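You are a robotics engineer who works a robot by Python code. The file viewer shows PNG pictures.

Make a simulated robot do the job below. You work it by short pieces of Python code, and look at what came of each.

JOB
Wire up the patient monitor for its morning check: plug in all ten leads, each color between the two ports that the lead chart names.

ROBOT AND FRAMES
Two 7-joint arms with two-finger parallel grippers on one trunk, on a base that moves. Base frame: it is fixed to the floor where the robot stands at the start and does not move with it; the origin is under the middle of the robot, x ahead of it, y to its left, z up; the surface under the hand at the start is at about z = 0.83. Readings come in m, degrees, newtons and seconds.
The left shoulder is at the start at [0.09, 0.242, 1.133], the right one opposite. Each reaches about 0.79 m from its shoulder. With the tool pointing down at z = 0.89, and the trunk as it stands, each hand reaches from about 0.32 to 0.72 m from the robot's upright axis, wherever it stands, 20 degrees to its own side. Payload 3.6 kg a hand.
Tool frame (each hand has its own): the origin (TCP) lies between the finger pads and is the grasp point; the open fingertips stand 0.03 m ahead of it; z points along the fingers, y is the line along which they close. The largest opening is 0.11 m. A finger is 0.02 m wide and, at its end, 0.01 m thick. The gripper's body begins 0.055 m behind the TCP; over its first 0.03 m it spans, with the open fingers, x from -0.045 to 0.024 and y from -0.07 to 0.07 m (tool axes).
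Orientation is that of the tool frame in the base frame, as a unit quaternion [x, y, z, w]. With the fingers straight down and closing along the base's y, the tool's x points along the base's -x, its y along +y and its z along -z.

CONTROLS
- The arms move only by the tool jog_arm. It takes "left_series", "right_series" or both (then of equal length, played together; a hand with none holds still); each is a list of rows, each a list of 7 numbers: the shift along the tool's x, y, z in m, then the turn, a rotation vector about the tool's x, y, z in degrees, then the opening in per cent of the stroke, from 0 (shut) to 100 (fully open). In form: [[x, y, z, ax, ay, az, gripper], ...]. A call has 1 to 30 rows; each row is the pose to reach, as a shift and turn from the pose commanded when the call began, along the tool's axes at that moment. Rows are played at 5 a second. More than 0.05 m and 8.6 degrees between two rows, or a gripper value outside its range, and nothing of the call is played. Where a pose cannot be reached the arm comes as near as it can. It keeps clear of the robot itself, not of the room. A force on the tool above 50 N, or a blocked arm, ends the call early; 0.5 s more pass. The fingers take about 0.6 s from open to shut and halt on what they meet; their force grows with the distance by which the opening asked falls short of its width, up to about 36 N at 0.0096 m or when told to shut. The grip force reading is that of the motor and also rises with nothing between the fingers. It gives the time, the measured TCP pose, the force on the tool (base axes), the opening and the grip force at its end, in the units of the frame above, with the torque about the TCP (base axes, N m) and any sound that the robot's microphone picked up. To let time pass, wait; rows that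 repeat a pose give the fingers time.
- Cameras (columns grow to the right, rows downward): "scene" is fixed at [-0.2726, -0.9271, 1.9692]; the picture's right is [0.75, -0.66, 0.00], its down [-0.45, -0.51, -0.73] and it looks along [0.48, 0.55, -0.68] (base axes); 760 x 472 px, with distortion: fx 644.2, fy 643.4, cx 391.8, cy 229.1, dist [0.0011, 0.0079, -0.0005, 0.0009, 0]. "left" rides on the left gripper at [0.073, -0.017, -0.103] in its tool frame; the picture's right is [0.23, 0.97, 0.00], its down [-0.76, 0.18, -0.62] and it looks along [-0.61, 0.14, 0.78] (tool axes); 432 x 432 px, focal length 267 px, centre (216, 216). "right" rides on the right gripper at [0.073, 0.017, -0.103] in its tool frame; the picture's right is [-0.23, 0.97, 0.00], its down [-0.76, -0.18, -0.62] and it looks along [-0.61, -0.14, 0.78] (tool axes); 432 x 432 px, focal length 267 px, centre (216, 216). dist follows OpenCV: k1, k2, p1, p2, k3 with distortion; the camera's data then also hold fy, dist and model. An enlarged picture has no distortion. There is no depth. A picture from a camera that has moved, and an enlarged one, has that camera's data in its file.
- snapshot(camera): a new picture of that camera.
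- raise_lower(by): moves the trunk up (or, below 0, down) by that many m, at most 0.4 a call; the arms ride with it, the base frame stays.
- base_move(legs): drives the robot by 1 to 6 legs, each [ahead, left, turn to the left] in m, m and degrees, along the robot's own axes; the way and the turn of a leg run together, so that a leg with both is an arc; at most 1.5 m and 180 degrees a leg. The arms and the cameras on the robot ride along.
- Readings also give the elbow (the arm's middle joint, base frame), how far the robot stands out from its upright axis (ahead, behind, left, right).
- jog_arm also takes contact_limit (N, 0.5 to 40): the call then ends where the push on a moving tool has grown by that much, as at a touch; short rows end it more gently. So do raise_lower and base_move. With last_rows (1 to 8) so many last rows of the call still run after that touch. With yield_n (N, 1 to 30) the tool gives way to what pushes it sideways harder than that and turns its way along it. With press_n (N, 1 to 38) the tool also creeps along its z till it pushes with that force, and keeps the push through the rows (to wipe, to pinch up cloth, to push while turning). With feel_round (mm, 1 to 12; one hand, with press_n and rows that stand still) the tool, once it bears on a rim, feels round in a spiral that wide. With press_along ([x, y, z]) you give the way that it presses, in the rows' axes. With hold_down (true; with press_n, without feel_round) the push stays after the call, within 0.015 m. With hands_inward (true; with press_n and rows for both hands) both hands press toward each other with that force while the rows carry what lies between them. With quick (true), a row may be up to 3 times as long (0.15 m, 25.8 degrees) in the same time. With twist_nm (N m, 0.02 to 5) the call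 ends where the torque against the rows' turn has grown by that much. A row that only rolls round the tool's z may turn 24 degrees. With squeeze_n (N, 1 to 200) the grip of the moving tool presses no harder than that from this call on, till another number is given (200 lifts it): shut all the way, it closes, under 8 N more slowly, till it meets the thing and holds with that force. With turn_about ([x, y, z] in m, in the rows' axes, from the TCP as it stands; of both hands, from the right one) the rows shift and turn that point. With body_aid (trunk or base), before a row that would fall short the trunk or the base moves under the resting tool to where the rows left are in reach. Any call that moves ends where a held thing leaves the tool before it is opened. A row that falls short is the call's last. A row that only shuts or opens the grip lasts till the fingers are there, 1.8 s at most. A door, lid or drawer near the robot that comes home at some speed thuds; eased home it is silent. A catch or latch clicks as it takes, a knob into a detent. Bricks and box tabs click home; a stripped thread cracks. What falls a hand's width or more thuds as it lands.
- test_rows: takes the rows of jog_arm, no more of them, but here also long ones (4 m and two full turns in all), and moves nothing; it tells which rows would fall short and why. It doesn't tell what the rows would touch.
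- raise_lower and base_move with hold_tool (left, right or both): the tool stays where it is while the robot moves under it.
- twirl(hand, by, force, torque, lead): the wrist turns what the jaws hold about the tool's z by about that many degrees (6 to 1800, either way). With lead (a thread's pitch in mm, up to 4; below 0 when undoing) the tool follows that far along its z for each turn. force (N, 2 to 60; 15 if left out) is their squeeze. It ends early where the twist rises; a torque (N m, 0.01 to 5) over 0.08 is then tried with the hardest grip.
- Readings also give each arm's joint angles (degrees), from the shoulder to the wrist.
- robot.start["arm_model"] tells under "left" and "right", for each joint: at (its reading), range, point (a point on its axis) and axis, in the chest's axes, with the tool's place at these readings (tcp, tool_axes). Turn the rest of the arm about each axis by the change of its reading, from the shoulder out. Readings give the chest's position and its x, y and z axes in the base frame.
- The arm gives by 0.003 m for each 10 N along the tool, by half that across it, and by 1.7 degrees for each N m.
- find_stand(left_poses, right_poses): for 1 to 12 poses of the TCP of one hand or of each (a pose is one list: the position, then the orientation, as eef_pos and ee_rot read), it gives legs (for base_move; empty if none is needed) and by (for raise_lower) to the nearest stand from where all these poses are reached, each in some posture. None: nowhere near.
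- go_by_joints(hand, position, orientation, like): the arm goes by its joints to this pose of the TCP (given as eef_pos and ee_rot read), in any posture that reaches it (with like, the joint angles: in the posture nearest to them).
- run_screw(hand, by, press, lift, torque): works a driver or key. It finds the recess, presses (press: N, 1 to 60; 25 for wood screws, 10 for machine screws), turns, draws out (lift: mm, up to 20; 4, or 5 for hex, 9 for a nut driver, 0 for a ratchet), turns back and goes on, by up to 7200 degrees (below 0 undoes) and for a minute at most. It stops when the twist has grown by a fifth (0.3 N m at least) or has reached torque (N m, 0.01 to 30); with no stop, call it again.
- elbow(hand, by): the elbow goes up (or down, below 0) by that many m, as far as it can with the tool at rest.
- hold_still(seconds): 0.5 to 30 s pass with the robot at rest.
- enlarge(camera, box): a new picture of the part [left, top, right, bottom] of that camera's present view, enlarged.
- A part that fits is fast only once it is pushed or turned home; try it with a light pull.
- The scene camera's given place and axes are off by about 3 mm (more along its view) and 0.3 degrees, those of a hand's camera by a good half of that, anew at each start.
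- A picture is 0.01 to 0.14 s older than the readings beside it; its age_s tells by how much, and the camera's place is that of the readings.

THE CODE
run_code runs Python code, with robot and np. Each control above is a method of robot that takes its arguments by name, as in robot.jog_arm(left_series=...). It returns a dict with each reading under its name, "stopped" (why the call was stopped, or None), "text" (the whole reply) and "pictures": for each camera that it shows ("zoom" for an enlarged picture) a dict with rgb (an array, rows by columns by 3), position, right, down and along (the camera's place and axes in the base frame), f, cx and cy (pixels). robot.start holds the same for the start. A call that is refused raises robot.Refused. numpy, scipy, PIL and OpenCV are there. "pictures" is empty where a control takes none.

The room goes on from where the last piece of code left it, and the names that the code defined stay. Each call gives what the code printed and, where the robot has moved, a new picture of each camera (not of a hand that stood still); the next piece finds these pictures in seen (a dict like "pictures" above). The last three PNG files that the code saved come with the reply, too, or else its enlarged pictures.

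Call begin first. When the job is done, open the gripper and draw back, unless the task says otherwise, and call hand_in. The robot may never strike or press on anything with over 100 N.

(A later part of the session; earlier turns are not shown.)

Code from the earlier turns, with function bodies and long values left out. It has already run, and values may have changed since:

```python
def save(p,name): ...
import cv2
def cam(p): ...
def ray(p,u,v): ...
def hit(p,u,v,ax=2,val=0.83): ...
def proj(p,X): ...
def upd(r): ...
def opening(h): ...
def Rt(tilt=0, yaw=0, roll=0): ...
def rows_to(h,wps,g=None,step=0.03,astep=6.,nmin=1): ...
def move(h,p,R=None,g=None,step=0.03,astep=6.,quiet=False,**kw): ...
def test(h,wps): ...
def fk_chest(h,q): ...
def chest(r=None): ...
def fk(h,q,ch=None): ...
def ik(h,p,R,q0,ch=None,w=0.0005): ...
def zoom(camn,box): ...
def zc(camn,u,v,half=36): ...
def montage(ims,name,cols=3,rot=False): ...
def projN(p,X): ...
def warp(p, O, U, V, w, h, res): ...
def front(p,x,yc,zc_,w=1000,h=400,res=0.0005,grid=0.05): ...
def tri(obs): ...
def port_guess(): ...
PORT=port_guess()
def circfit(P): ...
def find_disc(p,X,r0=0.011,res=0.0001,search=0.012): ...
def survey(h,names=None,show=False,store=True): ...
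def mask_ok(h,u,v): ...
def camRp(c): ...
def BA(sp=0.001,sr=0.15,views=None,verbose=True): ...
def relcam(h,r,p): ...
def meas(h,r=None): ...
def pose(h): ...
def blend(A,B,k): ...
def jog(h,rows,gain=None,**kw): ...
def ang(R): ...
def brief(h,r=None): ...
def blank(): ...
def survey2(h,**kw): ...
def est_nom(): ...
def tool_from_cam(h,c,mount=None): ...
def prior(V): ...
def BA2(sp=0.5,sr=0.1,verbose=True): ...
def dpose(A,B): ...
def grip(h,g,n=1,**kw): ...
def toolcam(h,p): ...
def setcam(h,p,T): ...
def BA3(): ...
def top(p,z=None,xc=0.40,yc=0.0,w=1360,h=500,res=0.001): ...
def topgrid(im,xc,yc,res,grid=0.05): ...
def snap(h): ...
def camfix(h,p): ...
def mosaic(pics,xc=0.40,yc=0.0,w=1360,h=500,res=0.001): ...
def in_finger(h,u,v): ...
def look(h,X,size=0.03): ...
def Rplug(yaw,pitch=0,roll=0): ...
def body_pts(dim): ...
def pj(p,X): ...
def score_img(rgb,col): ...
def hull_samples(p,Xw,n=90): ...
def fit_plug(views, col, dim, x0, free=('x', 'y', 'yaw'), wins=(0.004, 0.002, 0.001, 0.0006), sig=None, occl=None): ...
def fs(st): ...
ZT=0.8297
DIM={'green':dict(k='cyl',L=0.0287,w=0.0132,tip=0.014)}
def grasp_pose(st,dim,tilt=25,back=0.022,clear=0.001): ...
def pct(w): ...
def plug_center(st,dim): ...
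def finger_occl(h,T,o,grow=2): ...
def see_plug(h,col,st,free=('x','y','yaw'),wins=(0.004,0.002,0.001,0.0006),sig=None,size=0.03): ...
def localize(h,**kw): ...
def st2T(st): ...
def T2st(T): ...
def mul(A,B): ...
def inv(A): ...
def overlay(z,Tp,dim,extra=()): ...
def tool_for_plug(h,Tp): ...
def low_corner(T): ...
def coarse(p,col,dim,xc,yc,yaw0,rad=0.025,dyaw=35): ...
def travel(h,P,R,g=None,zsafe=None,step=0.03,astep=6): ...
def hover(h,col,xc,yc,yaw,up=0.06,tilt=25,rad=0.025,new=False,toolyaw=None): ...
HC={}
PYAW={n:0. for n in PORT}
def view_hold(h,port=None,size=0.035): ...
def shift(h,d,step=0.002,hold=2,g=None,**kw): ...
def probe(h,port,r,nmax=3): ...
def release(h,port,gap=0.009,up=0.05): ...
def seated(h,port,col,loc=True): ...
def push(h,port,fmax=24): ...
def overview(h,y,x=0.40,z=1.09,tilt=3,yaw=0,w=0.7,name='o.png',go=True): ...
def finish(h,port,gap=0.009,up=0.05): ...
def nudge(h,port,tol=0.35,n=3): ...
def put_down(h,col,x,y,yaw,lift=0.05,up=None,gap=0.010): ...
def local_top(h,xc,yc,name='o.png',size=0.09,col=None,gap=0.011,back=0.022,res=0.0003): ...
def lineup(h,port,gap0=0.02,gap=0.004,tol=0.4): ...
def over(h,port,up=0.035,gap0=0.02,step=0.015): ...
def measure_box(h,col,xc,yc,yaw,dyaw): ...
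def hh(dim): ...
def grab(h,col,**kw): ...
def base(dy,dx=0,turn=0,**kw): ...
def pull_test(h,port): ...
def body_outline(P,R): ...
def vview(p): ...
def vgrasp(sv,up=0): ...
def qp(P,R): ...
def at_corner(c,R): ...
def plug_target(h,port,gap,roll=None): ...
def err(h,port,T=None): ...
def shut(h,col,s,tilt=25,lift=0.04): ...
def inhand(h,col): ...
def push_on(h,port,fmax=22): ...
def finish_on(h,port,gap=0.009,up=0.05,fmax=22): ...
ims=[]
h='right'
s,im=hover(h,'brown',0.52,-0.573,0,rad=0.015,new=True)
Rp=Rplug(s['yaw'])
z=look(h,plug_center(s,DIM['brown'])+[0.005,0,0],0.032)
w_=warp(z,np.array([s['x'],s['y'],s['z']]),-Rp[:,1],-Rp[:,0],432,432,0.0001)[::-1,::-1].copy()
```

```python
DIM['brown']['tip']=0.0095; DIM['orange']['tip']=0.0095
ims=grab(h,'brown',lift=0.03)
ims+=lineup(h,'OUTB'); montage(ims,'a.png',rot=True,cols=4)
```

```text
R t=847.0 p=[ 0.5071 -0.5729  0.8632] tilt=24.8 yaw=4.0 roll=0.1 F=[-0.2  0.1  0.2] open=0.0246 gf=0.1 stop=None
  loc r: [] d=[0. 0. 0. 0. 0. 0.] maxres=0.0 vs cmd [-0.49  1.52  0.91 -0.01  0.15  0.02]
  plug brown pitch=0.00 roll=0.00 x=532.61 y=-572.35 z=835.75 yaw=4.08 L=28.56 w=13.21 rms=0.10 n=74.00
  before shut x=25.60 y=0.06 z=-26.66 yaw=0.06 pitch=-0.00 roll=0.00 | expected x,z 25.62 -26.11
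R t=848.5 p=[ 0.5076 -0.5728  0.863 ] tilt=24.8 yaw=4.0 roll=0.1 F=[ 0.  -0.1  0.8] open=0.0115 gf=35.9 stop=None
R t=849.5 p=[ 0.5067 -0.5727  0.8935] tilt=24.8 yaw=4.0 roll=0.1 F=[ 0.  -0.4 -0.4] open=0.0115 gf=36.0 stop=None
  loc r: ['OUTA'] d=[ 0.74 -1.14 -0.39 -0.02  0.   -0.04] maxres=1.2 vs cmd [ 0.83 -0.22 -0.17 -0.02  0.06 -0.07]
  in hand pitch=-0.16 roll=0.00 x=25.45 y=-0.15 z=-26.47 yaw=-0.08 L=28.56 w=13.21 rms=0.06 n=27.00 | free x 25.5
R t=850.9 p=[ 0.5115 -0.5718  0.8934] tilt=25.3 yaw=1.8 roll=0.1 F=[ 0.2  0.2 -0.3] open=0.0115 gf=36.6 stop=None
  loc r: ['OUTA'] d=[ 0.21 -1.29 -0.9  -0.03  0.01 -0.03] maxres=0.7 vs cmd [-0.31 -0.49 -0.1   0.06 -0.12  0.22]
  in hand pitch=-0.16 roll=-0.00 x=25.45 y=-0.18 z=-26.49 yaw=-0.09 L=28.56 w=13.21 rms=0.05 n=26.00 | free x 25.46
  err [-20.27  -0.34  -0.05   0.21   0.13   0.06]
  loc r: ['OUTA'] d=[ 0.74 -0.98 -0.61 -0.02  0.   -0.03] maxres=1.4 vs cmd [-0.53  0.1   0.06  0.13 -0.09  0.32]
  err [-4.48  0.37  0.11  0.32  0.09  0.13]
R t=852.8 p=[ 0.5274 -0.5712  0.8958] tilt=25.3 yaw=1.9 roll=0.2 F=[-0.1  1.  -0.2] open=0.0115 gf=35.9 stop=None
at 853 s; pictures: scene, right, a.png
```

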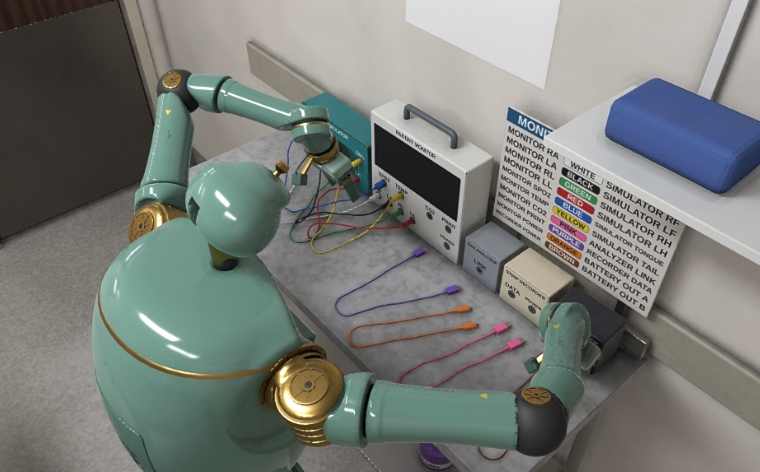

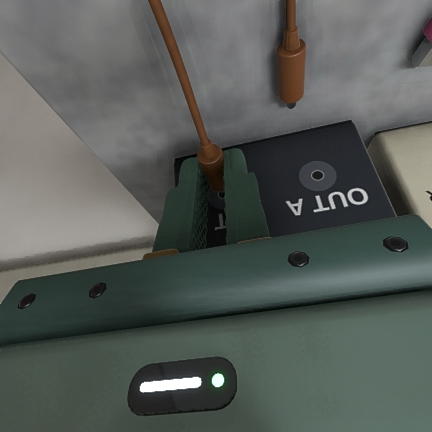

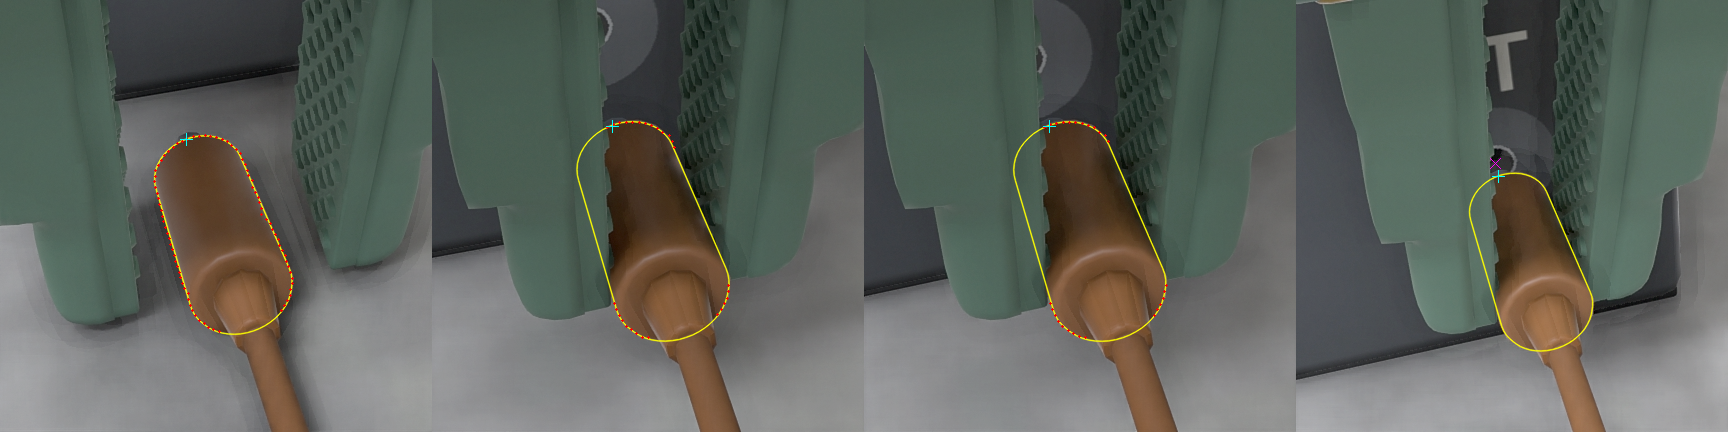

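```python
def push(h,port,fmax=22):
    dim=DIM[HC[h]['col']]; ax=Rplug(PYAW[port])[:,0]; snapped=False; hist=[]
    d0=err(h,port)[0]*1e-3
    r=shift(h,ax*(0.004-d0),contact_limit=7); e=probe(h,port,r)
    F=-np.array(r[h+'_force'])@ax
    if r['stopped'] or (F>5.5 and e[0]<1.5):
        print('RIM?'); shift(h,-ax*0.007); return False
    for k in range(14):
        r=shift(h,ax*0.002,step=0.0015,contact_limit=14); e=probe(h,port,r); F=-np.array(r[h+'_force'])@ax; hist.append((e[0],F))
        snapped|=('snap' in r['text'] or 'click' in r['text'])
        if r['stopped']: print('stopped'); return False
        if F>9 and e[0]<1.8 and not snapped:
            print('RIM?'); shift(h,-ax*(err(h,port)[0]*1e-3+0.003)); return False
        if len(hist)>1 and F>12 and abs(hist[-1][0]-hist[-2][0])<0.25 and (snapped or e[0]>dim['tip']*1e3-0.7): break
        if F>fmax: print('force high'); break
        if err(h,port)[0]-e[0]-0.5*F>3.5: print('device slides?'); break
    print('depth',e[0],'F',F,'snap',snapped)
    HC[h]['depth']=e[0]
    back=min((err(h,port)[0]-e[0]-0.3)*1e-3,0.5e-3*F)
    r=shift(h,-ax*back); probe(h,port,r)
    return snapped
ok=finish('right','OUTB'); print(ok)
```

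```text
F [-4.2, 0.3, 0.5] cmd 4.0 true [ 3.07  0.4  -0.35  0.17 -0.11  0.06] 1 None
  F [-6.9, -1.0, -0.1] cmd 6.0 true [ 3.53  0.21  0.01  0.14 -0.36  0.09] 1 None
  F [-8.6, -0.3, 0.8] cmd 8.0 true [ 4.54  0.26 -0.07  0.08 -0.46  0.1 ] 1 None
  F [-11.1, -1.3, 1.0] cmd 10.0 true [ 5.52  0.31 -0.25  0.07 -0.64  0.1 ] 1 None
  > heard: snap
  F [-8.8, 0.0, 0.5] cmd 12.0 true [ 8.61  0.34 -0.2   0.15 -0.45  0.03] 1 None
  F [-12.7, 0.1, -0.1] cmd 14.0 true [ 9.72  0.37 -0.33  0.17 -0.65  0.09] 1 None
  F [-16.9, 0.4, 3.1] cmd 16.0 true [ 9.84  0.37 -0.44  0.05 -0.9   0.22] 1 None
depth 9.84 F 16.88528183321287 snap True
  F [-4.0, -0.7, 1.1] cmd 10.14 true [ 9.74  0.37 -0.28  0.12 -0.23  0.06] 1 None
  F [1.2, -0.7, 1.7] cmd 8.14 true [ 9.8   0.41 -0.29  0.15  0.23  0.  ] 1 None
  F [-15.0, -1.3, 2.7] cmd 14.64 true [ 9.61  0.34 -0.25  0.06 -0.64  0.11] 1 None
  F [-5.5, -1.4, 2.6] cmd 10.64 true [ 9.74  0.37 -0.27  0.14 -0.18  0.08] 1 None
pull ok True
R t=865.9 p=[ 0.541  -0.5708  0.8948] tilt=25.0 yaw=1.6 roll=0.1 F=[-0.5  0.5 -0.1] open=0.0218 gf=0.1 stop=None
R t=868.1 p=[ 0.5225 -0.5718  0.9457] tilt=25.0 yaw=1.7 roll=0.1 F=[-0.6  0.8  0.3] open=0.0218 gf=0.1 stop=None
  loc r: ['OUTA', 'RPOWER', 'OUTB'] d=[-0.3  -1.24  0.05 -0.01  0.    0.08] maxres=1.9 vs cmd [ 0.02 -0.67  0.49 -0.07  0.33 -0.17]
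  seated OUTB brown front-port mm [0.83 0.17 0.  ] pitch=2.80 roll=0.00 x=568.47 y=-571.25 z=868.83 yaw=1.73 L=28.56 w=13.21 rms=0.21 n=56.00
True
at 869 s; pictures: scene, right, a.png
```

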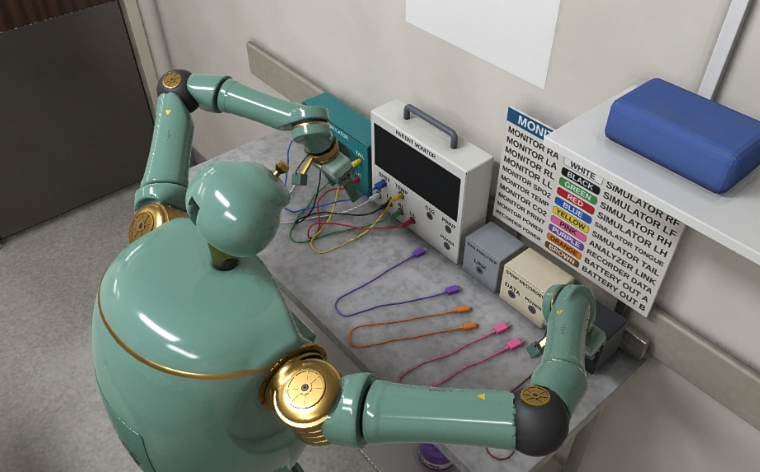

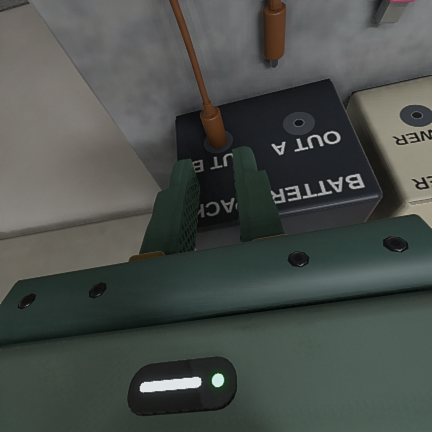

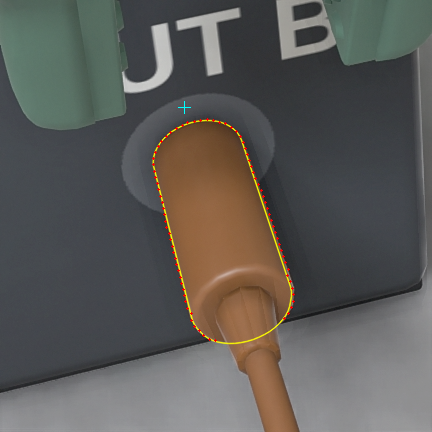

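```python
h='right'
travel(h,(0.47,-0.52,0.97),Rt(25,0),g=30)
base(0.15)
s,im=hover(h,'orange',0.49,-0.303,-28,rad=0.015,new=True)
print(fs(s),DIM['orange'])
montage([im],'a.png',rot=True)
local_top(h,0.49,-0.303,size=0.08,col='orange')
```

```text
R t=869.7 p=[ 0.4722 -0.5186  0.9682] tilt=25.2 yaw=-0.4 roll=-0.3 F=[ 0.1 -0.8 -0.3] open=0.0328 gf=0.0 stop=None
base [-0.0971, -0.0657, 0.3] None
R t=871.7 p=[ 0.4703 -0.3687  0.9693] tilt=25.1 yaw=-0.3 roll=-0.2 F=[ 0.3 -0.1  0.5] open=0.0328 gf=0.0 stop=None
L t=871.7 p=[0.3808 0.1474 1.08  ] tilt=20.0 yaw=-0.2 roll=-0.1 F=[ 0.4 -0.2 -0.2] open=0.0661 gf=0.0 stop=None
R t=873.1 p=[ 0.4808 -0.2967  0.9214] tilt=24.9 yaw=-28.2 roll=0.1 F=[ 1.  -0.2  0.4] open=0.0270 gf=0.1 stop=None
  loc r: ['LINK', 'DATA'] d=[-0.22 -0.46  0.49 -0.09 -0.01  0.01] maxres=0.4 vs cmd [-0.14 -0.05  0.93  0.04 -0.03  0.25]
  plug orange pitch=0.00 roll=0.00 x=500.90 y=-310.26 z=836.70 yaw=-28.74 L=28.38 w=13.51 rms=0.05 n=73.00
  plug orange pitch=0.00 roll=0.00 x=501.08 y=-310.41 z=836.46 yaw=-28.81 L=28.41 w=13.54 rms=0.04 n=75.00
  plug orange pitch=0.00 roll=0.00 x=501.08 y=-310.40 z=836.47 yaw=-28.74 L=28.41 w=13.54 rms=0.03 n=72.00
pitch=0.00 roll=0.00 x=501.08 y=-310.40 z=836.47 yaw=-28.74 L=28.41 w=13.54 rms=0.03 n=72.00 {'k': 'cyl', 'L': np.float64(0.028413943249219042), 'w': np.float64(0.013543152969672626), 'tip': 0.0095}
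at 874 s; pictures: scene, right, left, a.png, o.png
```

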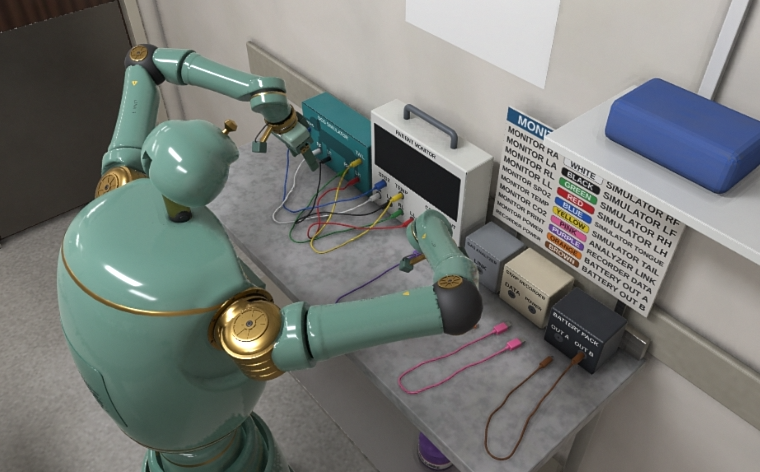

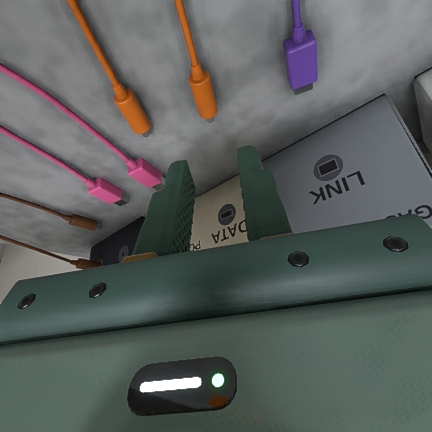

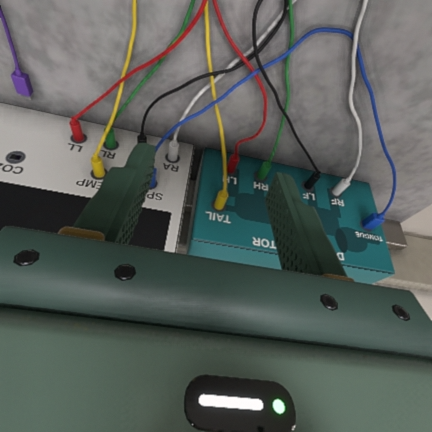

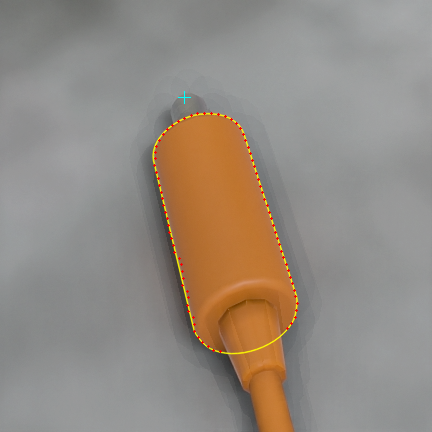

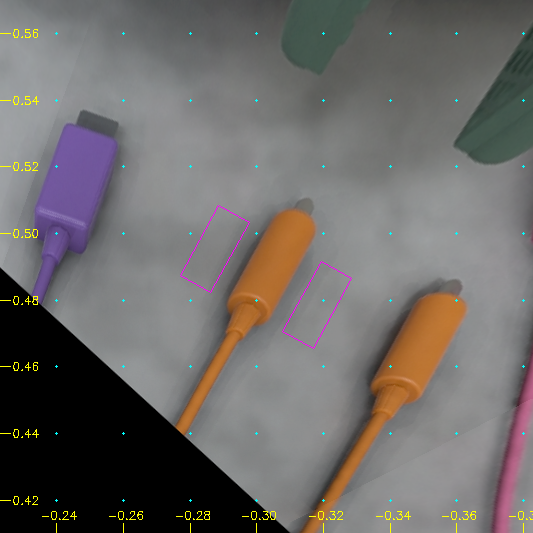

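```python
ims=grab(h,'orange',lift=0.05)
travel(h,(0.49,-0.28,0.96),Rt(25,-20),step=0.015,astep=4)
over(h,'POWER',up=0.05)
ims+=lineup(h,'POWER'); montage(ims,'a.png',rot=True,cols=4)
```

```text
R t=876.3 p=[ 0.479  -0.2974  0.8622] tilt=25.0 yaw=-28.7 roll=0.1 F=[1.  0.3 0.5] open=0.0242 gf=0.0 stop=None
  loc r: [] d=[0. 0. 0. 0. 0. 0.] maxres=0.0 vs cmd [ 0.88  0.35 -0.45  0.1   0.01  0.09]
  plug orange pitch=0.00 roll=0.00 x=500.59 y=-310.93 z=836.85 yaw=-28.81 L=28.41 w=13.54 rms=0.05 n=79.00
  before shut x=25.44 y=-0.70 z=-25.56 yaw=-0.07 pitch=-0.00 roll=0.00 | expected x,z 25.62 -25.94
R t=877.8 p=[ 0.4788 -0.2978  0.8622] tilt=24.9 yaw=-29.2 roll=0.0 F=[ 0.6 -0.1  1.2] open=0.0118 gf=35.7 stop=None
R t=879.2 p=[ 0.48   -0.2978  0.912 ] tilt=24.8 yaw=-29.2 roll=0.0 F=[-1.1 -0.2  0.3] open=0.0118 gf=36.7 stop=None
  loc r: ['LINK'] d=[-0.25  0.12 -0.22 -0.    0.01  0.01] maxres=0.3 vs cmd [ 0.73 -0.03 -0.77  0.02  0.08 -0.29]
  in hand pitch=-0.40 roll=0.00 x=25.62 y=-0.31 z=-25.86 yaw=0.08 L=28.41 w=13.54 rms=0.05 n=28.00 | free x 25.75
R t=881.1 p=[ 0.4894 -0.2804  0.96  ] tilt=25.2 yaw=-19.9 roll=-0.3 F=[-0.4 -0.1 -0.7] open=0.0118 gf=36.6 stop=None
R t=883.4 p=[ 0.5277 -0.1511  0.9443] tilt=25.2 yaw=-0.1 roll=-0.1 F=[ 0.5  0.  -0.4] open=0.0118 gf=36.3 stop=None
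R t=884.8 p=[ 0.5275 -0.153   0.8956] tilt=25.3 yaw=-0.1 roll=-0.1 F=[0.  0.2 0.8] open=0.0118 gf=35.6 stop=None
  loc r: ['LINK'] d=[-0.22  0.04  0.07 -0.    0.   -0.01] maxres=0.5 vs cmd [-0.16  0.11  0.27  0.    0.14  0.04]
  in hand pitch=0.06 roll=0.00 x=25.62 y=-0.25 z=-25.77 yaw=-0.00 L=28.41 w=13.54 rms=0.06 n=27.00 | free x 25.52
  err [-20.44  -0.01   0.52  -0.06   0.3   -0.02]
  loc r: ['LINK'] d=[ 0.29 -0.38  0.69 -0.03 -0.01  0.01] maxres=0.4 vs cmd [-0.2   0.68  0.51 -0.07 -0.23  0.23]
  err [-4.09  0.79  0.65  0.23  0.23 -0.07]
  loc r: ['LINK'] d=[-0.03 -0.45  0.29 -0.02 -0.   -0.01] maxres=0.3 vs cmd [-0.31 -0.54 -0.29  0.05 -0.03  0.05]
  err [-4.39 -0.25 -0.07  0.28  0.26 -0.01]
R t=888.0 p=[ 0.543  -0.1536  0.8946] tilt=25.2 yaw=0.2 roll=-0.0 F=[-0.6  0.   0.3] open=0.0118 gf=35.9 stop=None
at 888 s; pictures: scene, right, a.png
```

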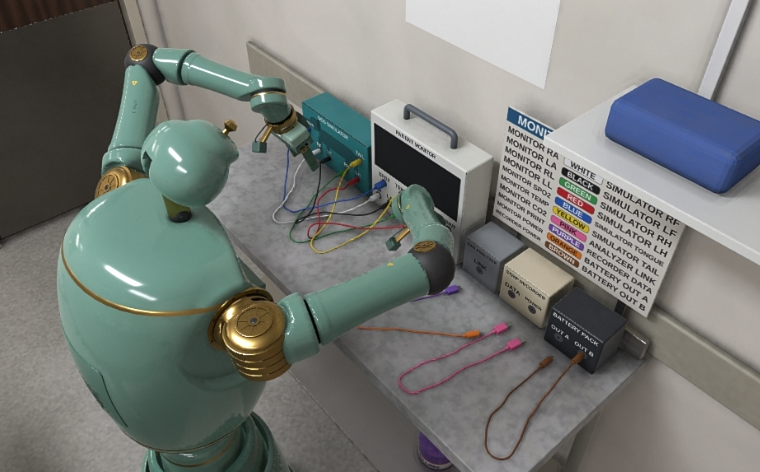

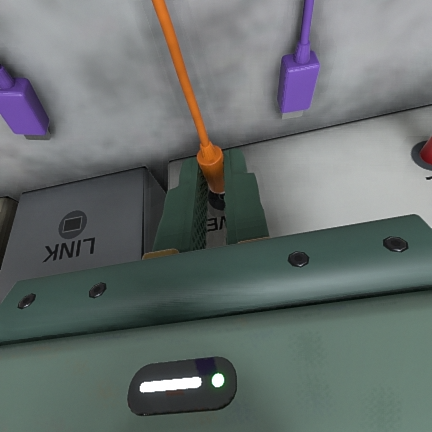

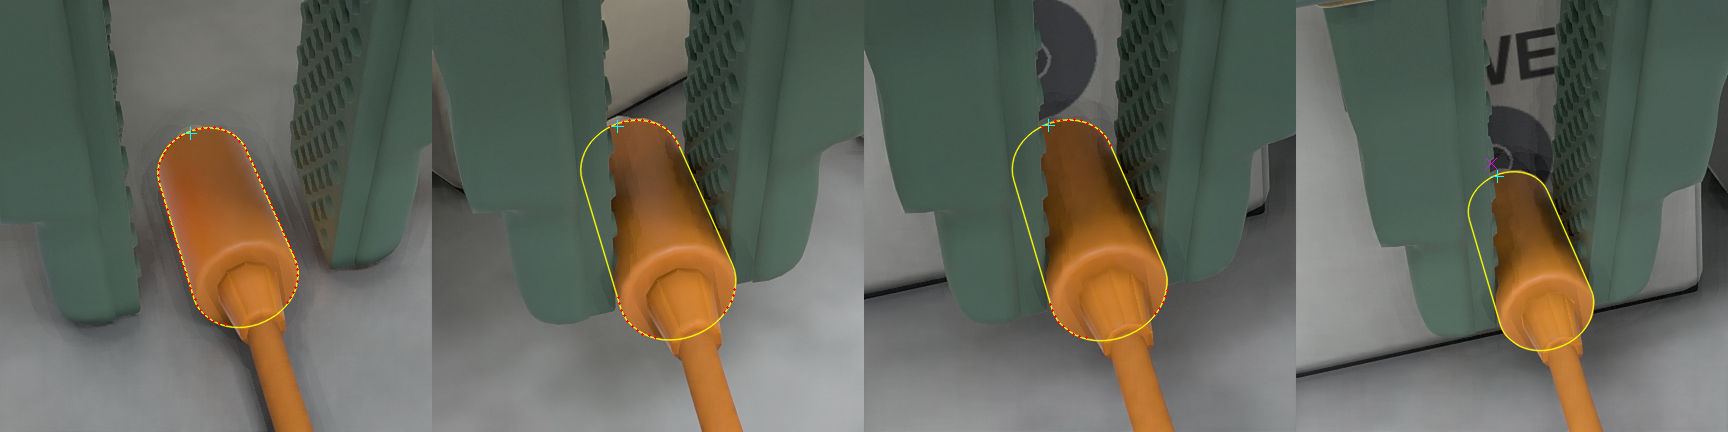

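```python
ok=finish('right','POWER'); print(ok)
```

```text
F [-3.3, -0.6, -1.5] cmd 4.0 true [ 2.67  0.19 -0.06  0.37  0.07 -0.04] 1 None
  F [-5.1, 0.3, -0.5] cmd 6.0 true [ 3.89  0.12 -0.01  0.29 -0.17  0.04] 1 None
  F [-8.3, 0.2, -0.7] cmd 8.0 true [ 4.47  0.32 -0.1   0.26 -0.32 -0.09] 1 None
  F [-11.6, -0.4, -0.6] cmd 10.0 true [ 6.13 -0.19 -0.34  0.22 -0.47 -0.03] 1 None
  > heard: snap
  F [-9.1, 1.6, 1.7] cmd 12.0 true [ 8.49  0.08 -0.25  0.46 -0.26 -0.01] 1 None
  F [-11.5, -1.6, 2.0] cmd 14.0 true [ 9.49  0.46  0.1   0.25 -0.35 -0.01] 1 None
  F [-13.1, -0.6, -1.2] cmd 16.0 true [ 9.59  0.42 -0.04  0.2  -0.63 -0.1 ] 1 None
depth 9.59 F 13.1 snap True
  F [-1.8, 0.5, 0.7] cmd 9.89 true [ 9.76  0.27 -0.09  0.23  0.21 -0.1 ] 1 None
  F [5.7, 1.9, -0.1] cmd 7.89 true [ 9.66  0.35  0.06  0.3   0.57 -0.07] 1 None
  F [-9.2, -0.9, 2.7] cmd 14.39 true [ 9.51  0.37  0.07  0.33 -0.13 -0.02] 1 None
  F [-2.3, 0.3, -0.7] cmd 10.39 true [ 9.6   0.3  -0.04  0.38 -0.   -0.03] 1 None
pull ok True
R t=901.1 p=[ 0.5577 -0.1531  0.8942] tilt=25.3 yaw=0.2 roll=-0.1 F=[ 0.3 -0.2  0.6] open=0.0224 gf=0.1 stop=None
R t=903.0 p=[ 0.5383 -0.153   0.9436] tilt=25.3 yaw=0.2 roll=-0.1 F=[-0.7 -0.6  0.1] open=0.0224 gf=0.0 stop=None
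  loc r: ['PRINT', 'CO2', 'LINK', 'POWER', 'LL'] d=[-0.46  0.6  -0.38 -0.05 -0.01  0.06] maxres=0.9 vs cmd [ 0.14  0.25 -0.47 -0.06 -0.05  0.04]
  seated POWER orange front-port mm [0.76 0.18 0.  ] pitch=2.36 roll=0.00 x=584.36 y=-152.47 z=869.22 yaw=0.45 L=28.41 w=13.54 rms=0.04 n=80.00
True
at 904 s; pictures: scene, right, a.png
```

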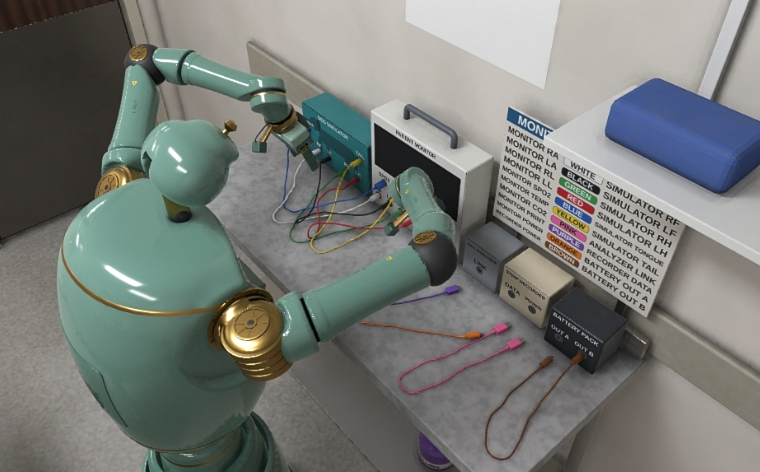

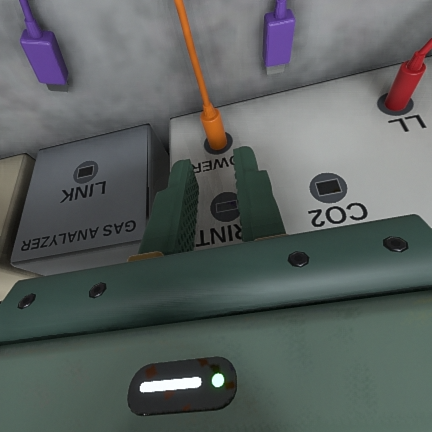

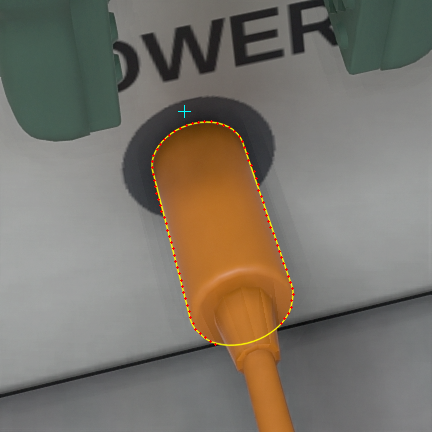

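```python
h='right'
s,im=hover(h,'purple',0.540,-0.102,-5,rad=0.012,up=0.07)
montage([im],'a.png',rot=True)
local_top(h,0.53,-0.102,size=0.08,col='purple',back=0.0215)
```

```text
R t=904.4 p=[ 0.5273 -0.101   0.9325] tilt=25.1 yaw=-5.3 roll=0.0 F=[-0.4 -0.2 -0.4] open=0.0297 gf=0.1 stop=None
  loc r: ['LINK', 'LL', 'RL'] d=[-0.2   0.38  0.67 -0.09 -0.01  0.05] maxres=0.3 vs cmd [-0.67  0.4  -0.29 -0.01 -0.1   0.06]
  plug purple pitch=0.00 roll=0.00 x=553.36 y=-102.74 z=835.60 yaw=-5.28 L=27.50 w=16.50 h=12.70 rms=0.08 n=67.00
at 905 s; pictures: scene, right, a.png, o.png
```

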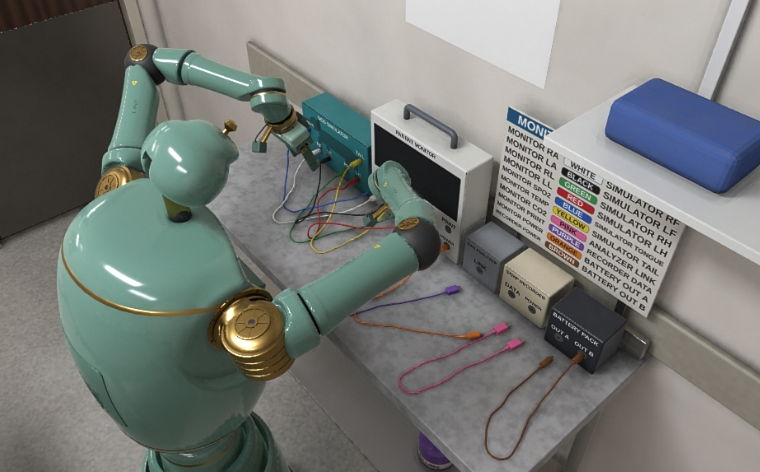

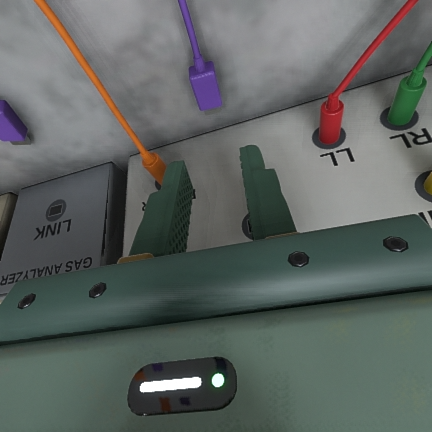

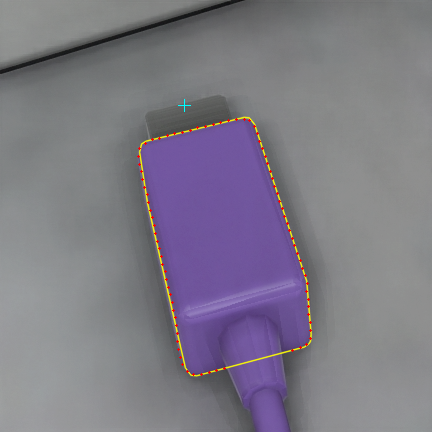

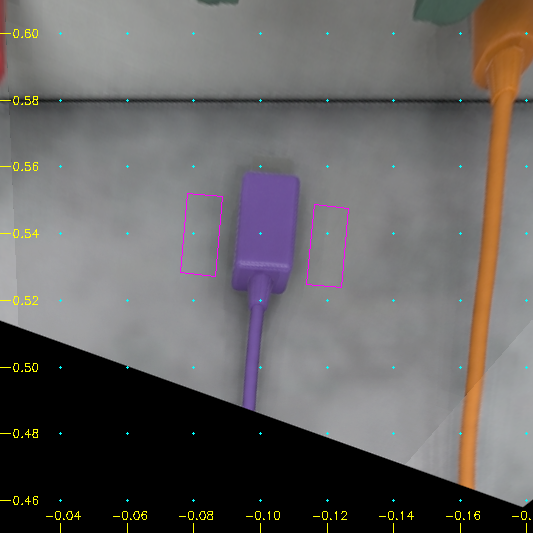

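```python
ims=grab(h,'purple',back=0.0215,lift=0.045)
P,R=tool_for_plug(h,plug_target(h,'PRINT',0.02))
travel(h,(P[0],-0.105,P[2]),R,step=0.015,astep=4)
ims+=lineup(h,'PRINT'); montage(ims,'a.png',rot=True,cols=4)
```

```text
R t=907.9 p=[ 0.5292 -0.1007  0.8625] tilt=25.0 yaw=-5.7 roll=-0.2 F=[ 0.6 -0.4  0.3] open=0.0279 gf=0.0 stop=None
  loc r: [] d=[0. 0. 0. 0. 0. 0.] maxres=0.0 vs cmd [ 1.   -0.25  1.17 -0.06  0.01 -0.33]
  plug purple pitch=0.00 roll=0.00 x=553.39 y=-101.41 z=834.45 yaw=-3.49 L=27.50 w=16.50 h=12.70 rms=0.13 n=64.00
  before shut x=25.02 y=1.32 z=-27.97 yaw=1.79 pitch=-0.00 roll=0.00 | expected x,z 25.12 -26.82
R t=909.3 p=[ 0.5304 -0.1002  0.8614] tilt=25.0 yaw=-5.7 roll=-0.2 F=[0.4 0.3 0.6] open=0.0157 gf=35.9 stop=None
R t=910.6 p=[ 0.5284 -0.1003  0.9079] tilt=24.9 yaw=-5.6 roll=0.1 F=[ 0.3 -0.2  0.8] open=0.0157 gf=35.5 stop=None
  loc r: ['LINK', 'LL'] d=[-0.24 -0.12  0.35 -0.04 -0.    0.  ] maxres=0.5 vs cmd [ 0.58  0.18  0.75 -0.11  0.05 -0.23]
  in hand pitch=-1.31 roll=0.00 x=24.62 y=-0.16 z=-26.89 yaw=0.51 L=27.50 w=16.50 h=12.70 rms=0.05 n=32.00 | free x 24.55
R t=912.1 p=[ 0.5279 -0.1063  0.9493] tilt=26.2 yaw=-0.3 roll=0.2 F=[-0.6  0.  -0.9] open=0.0157 gf=35.5 stop=None
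R t=913.3 p=[ 0.5279 -0.1542  0.9495] tilt=26.2 yaw=-0.3 roll=0.2 F=[0.5 0.2 0.3] open=0.0157 gf=36.1 stop=None
  loc r: ['CO2', 'LINK', 'LL'] d=[-0.65  0.95  0.13  0.01  0.01 -0.02] maxres=0.9 vs cmd [ 0.42 -0.32 -0.2   0.01  0.07  0.12]
  in hand pitch=-1.02 roll=0.00 x=24.62 y=-0.15 z=-26.83 yaw=0.40 L=27.50 w=16.50 h=12.70 rms=0.03 n=32.00 | free x 24.41
  err [-19.79  -0.71  -0.31   0.07   0.2    0.06]
  loc r: ['CO2', 'LINK', 'LL'] d=[-0.08 -0.44  0.77 -0.04 -0.01 -0.02] maxres=0.9 vs cmd [ 0.2   0.45 -0.24  0.06 -0.23  0.07]
  err [-3.7   0.52 -0.1   0.07  0.23  0.06]
  loc r: ['CO2', 'LINK', 'LL'] d=[-0.52 -0.9   0.72 -0.06  0.01 -0.03] maxres=0.9 vs cmd [-0.02 -0.3   0.22 -0.   -0.01 -0.02]
  err [-3.71 -0.15  0.2   0.06  0.24  0.05]
R t=916.4 p=[ 0.5449 -0.1517  0.9489] tilt=26.2 yaw=-0.3 roll=0.1 F=[ 0.   0.2 -0.6] open=0.0157 gf=35.6 stop=None
at 916 s; pictures: scene, right, a.png
```

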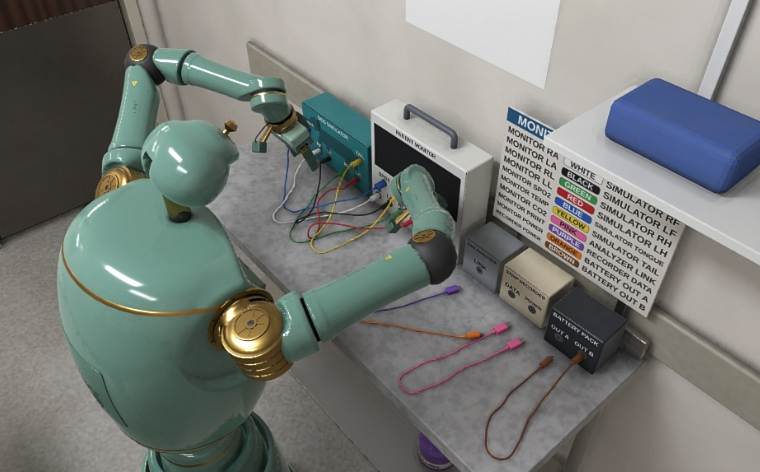

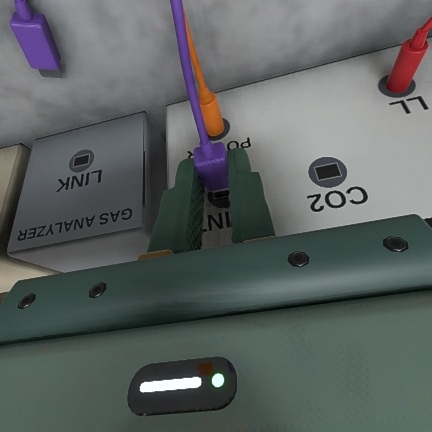

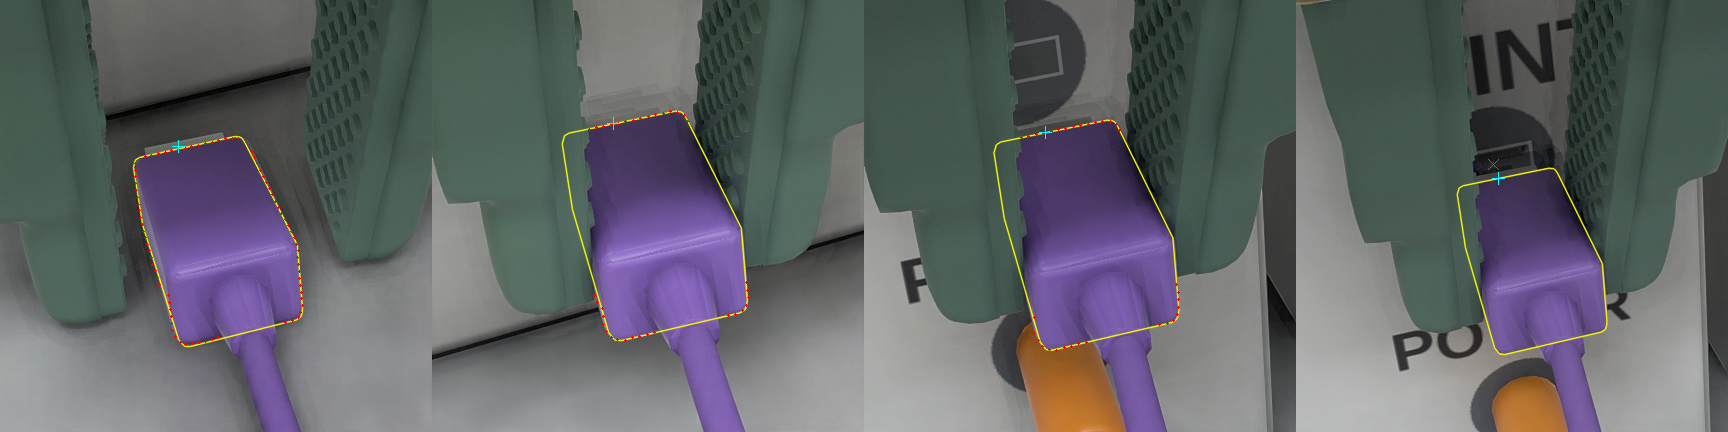

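```python
ok=finish('right','PRINT',gap=0.01); print(ok)
```

```text
F [-4.3, 0.5, -1.3] cmd 4.0 true [ 2.22 -0.25  0.29  0.05 -0.    0.06] 3 None
  F [-6.3, -1.5, 0.3] cmd 6.0 true [ 3.2   0.01  0.27 -0.02 -0.18  0.05] 3 None
  F [-8.0, 0.2, -0.6] cmd 8.0 true [ 4.29  0.16  0.29  0.03 -0.28  0.11] 3 None
  F [-9.9, -0.2, -0.5] cmd 10.0 true [ 4.69  0.19  0.28  0.03 -0.38  0.08] 3 None
  F [-9.6, -0.2, -1.1] cmd 12.0 true [ 7.88  0.37  0.31  0.14 -0.39  0.06] 3 None
  > heard: snap
  F [-9.0, -0.9, -1.1] cmd 14.0 true [ 9.54  0.48  0.3   0.06 -0.41  0.04] 3 None
  F [-14.0, -2.1, 1.8] cmd 16.0 true [ 9.6   0.47  0.28  0.13 -0.63  0.08] 3 None
depth 9.6 F 14.0 snap True
  F [-1.0, -0.7, -2.0] cmd 9.9 true [ 9.65  0.5   0.33  0.18 -0.03  0.03] 3 None
  F [4.0, 2.4, -0.9] cmd 7.9 true [9.44 0.43 0.43 0.26 0.4  0.19] 3 None
  F [-10.4, -0.6, -0.4] cmd 14.4 true [ 9.57  0.47  0.29  0.05 -0.43  0.04] 3 None
  F [-1.7, 0.7, -1.4] cmd 10.4 true [9.55 0.46 0.36 0.13 0.04 0.06] 3 None
pull ok True
R t=929.4 p=[ 0.557  -0.1521  0.9498] tilt=26.0 yaw=-0.2 roll=0.1 F=[0.1 0.1 0.5] open=0.0268 gf=0.1 stop=None
R t=931.4 p=[ 0.5383 -0.1519  1.0004] tilt=26.1 yaw=-0.2 roll=0.1 F=[ 0.7 -0.1  0. ] open=0.0268 gf=0.1 stop=None
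  loc r: ['CO2', 'LINK', 'PRINT', 'POWER', 'LL'] d=[-0.48  0.16  0.06 -0.07 -0.03  0.03] maxres=0.9 vs cmd [0.11 0.24 0.16 0.   0.18 0.1 ]
  seated PRINT purple front-port mm [-0.33  0.27  0.  ] pitch=0.18 roll=0.00 x=582.97 y=-152.25 z=924.65 yaw=-0.07 L=27.50 w=16.50 h=12.70 rms=0.07 n=64.00
True
at 932 s; pictures: scene, right, a.png
```

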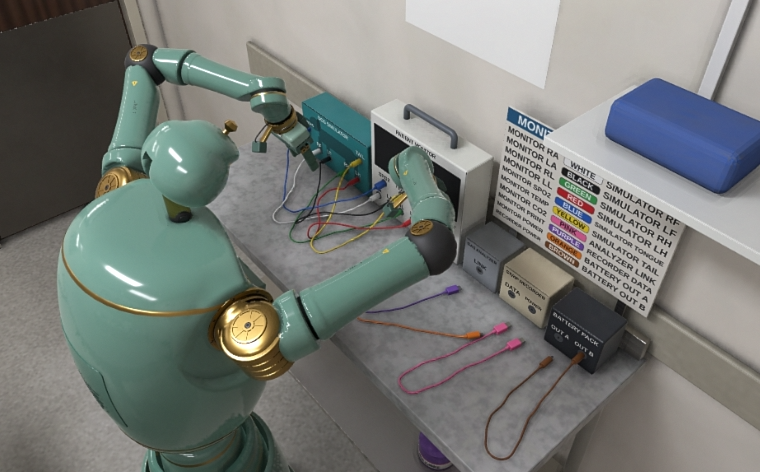

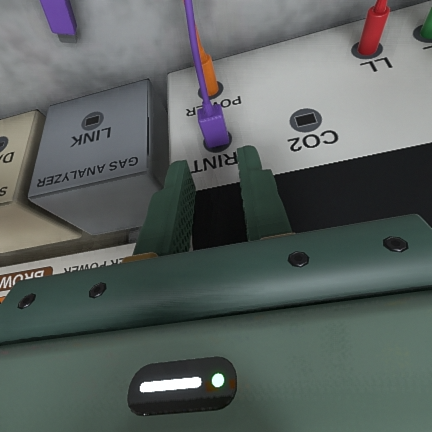

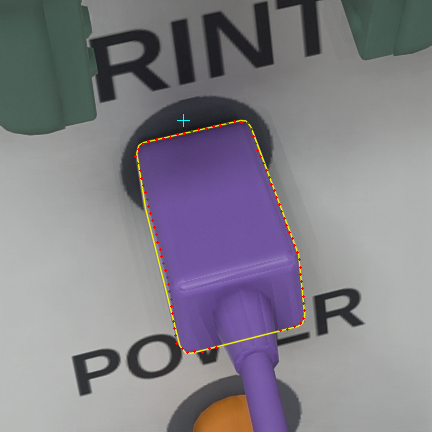

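```python
travel(h,(0.46,-0.20,1.04),Rt(20,0))
p=overview('right',-0.33,x=0.35,z=1.1,tilt=0,w=0.72)
```

```text
R t=933.2 p=[ 0.4589 -0.2011  1.0371] tilt=20.1 yaw=-0.1 roll=0.0 F=[-0.5  0.1 -0.4] open=0.0268 gf=0.1 stop=None
R t=935.1 p=[ 0.3496 -0.3295  1.101 ] tilt=0.6 yaw=0.1 roll=0.3 F=[-0.9 -0.4 -0.1] open=0.1096 gf=0.1 stop=None
at 936 s; pictures: scene, right, o.png
```

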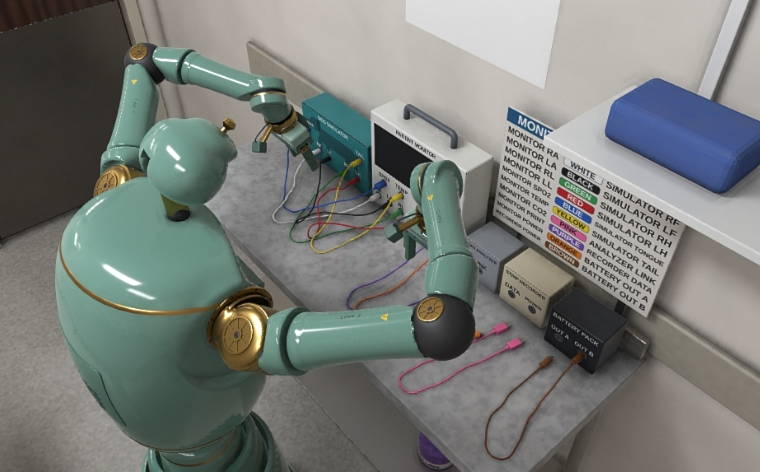

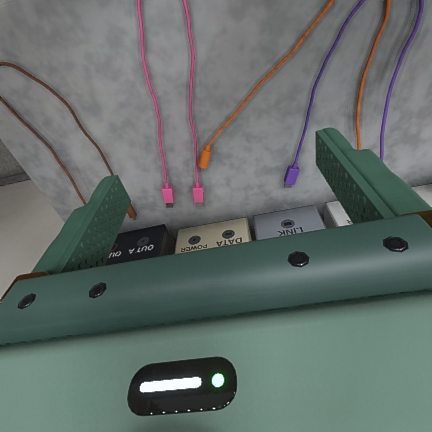

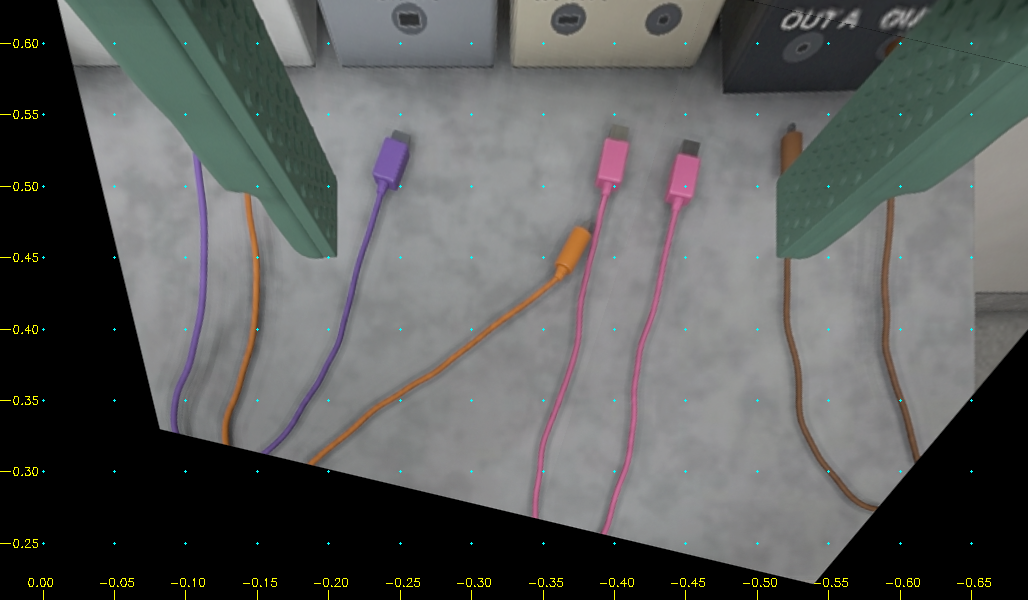

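```python
s2,zs=measure_box('right','pink',0.515,-0.399,-10,-25)
```

```text
R t=937.9 p=[ 0.5068 -0.3874  0.9161] tilt=24.9 yaw=-35.2 roll=-0.3 F=[-0.2  0.1  0.6] open=0.0302 gf=0.2 stop=None
  loc r: ['DATA'] d=[ 0.29  0.39  0.62  0.01 -0.02  0.01] maxres=0.5 vs cmd [-0.67 -1.14  0.14  0.04  0.11 -0.08]
  plug pink pitch=0.00 roll=0.00 x=526.95 y=-401.81 z=836.70 yaw=-15.72 L=29.00 w=17.00 h=14.00 rms=0.14 n=30.00
R t=939.7 p=[ 0.5041 -0.3972  0.9168] tilt=24.8 yaw=-10.1 roll=-0.1 F=[ 0.7  0.5 -0.2] open=0.0302 gf=0.0 stop=None
  loc r: ['RPOWER', 'OUTA', 'OUTB'] d=[ 0.06  0.46 -0.06 -0.05  0.01  0.03] maxres=1.2 vs cmd [-0.15  0.3  -0.07 -0.16  0.15 -0.25]
  plug pink pitch=0.00 roll=0.00 x=524.82 y=-400.74 z=836.70 yaw=-12.92 L=29.00 w=17.00 h=14.00 rms=0.12 n=48.00
pitch=-0.05 roll=0.47 x=526.34 y=-401.02 z=835.67 yaw=-12.04 L=27.48 w=16.84 h=12.46 rms=0.05 n=155.00
at 940 s; pictures: scene, right, a.png
```

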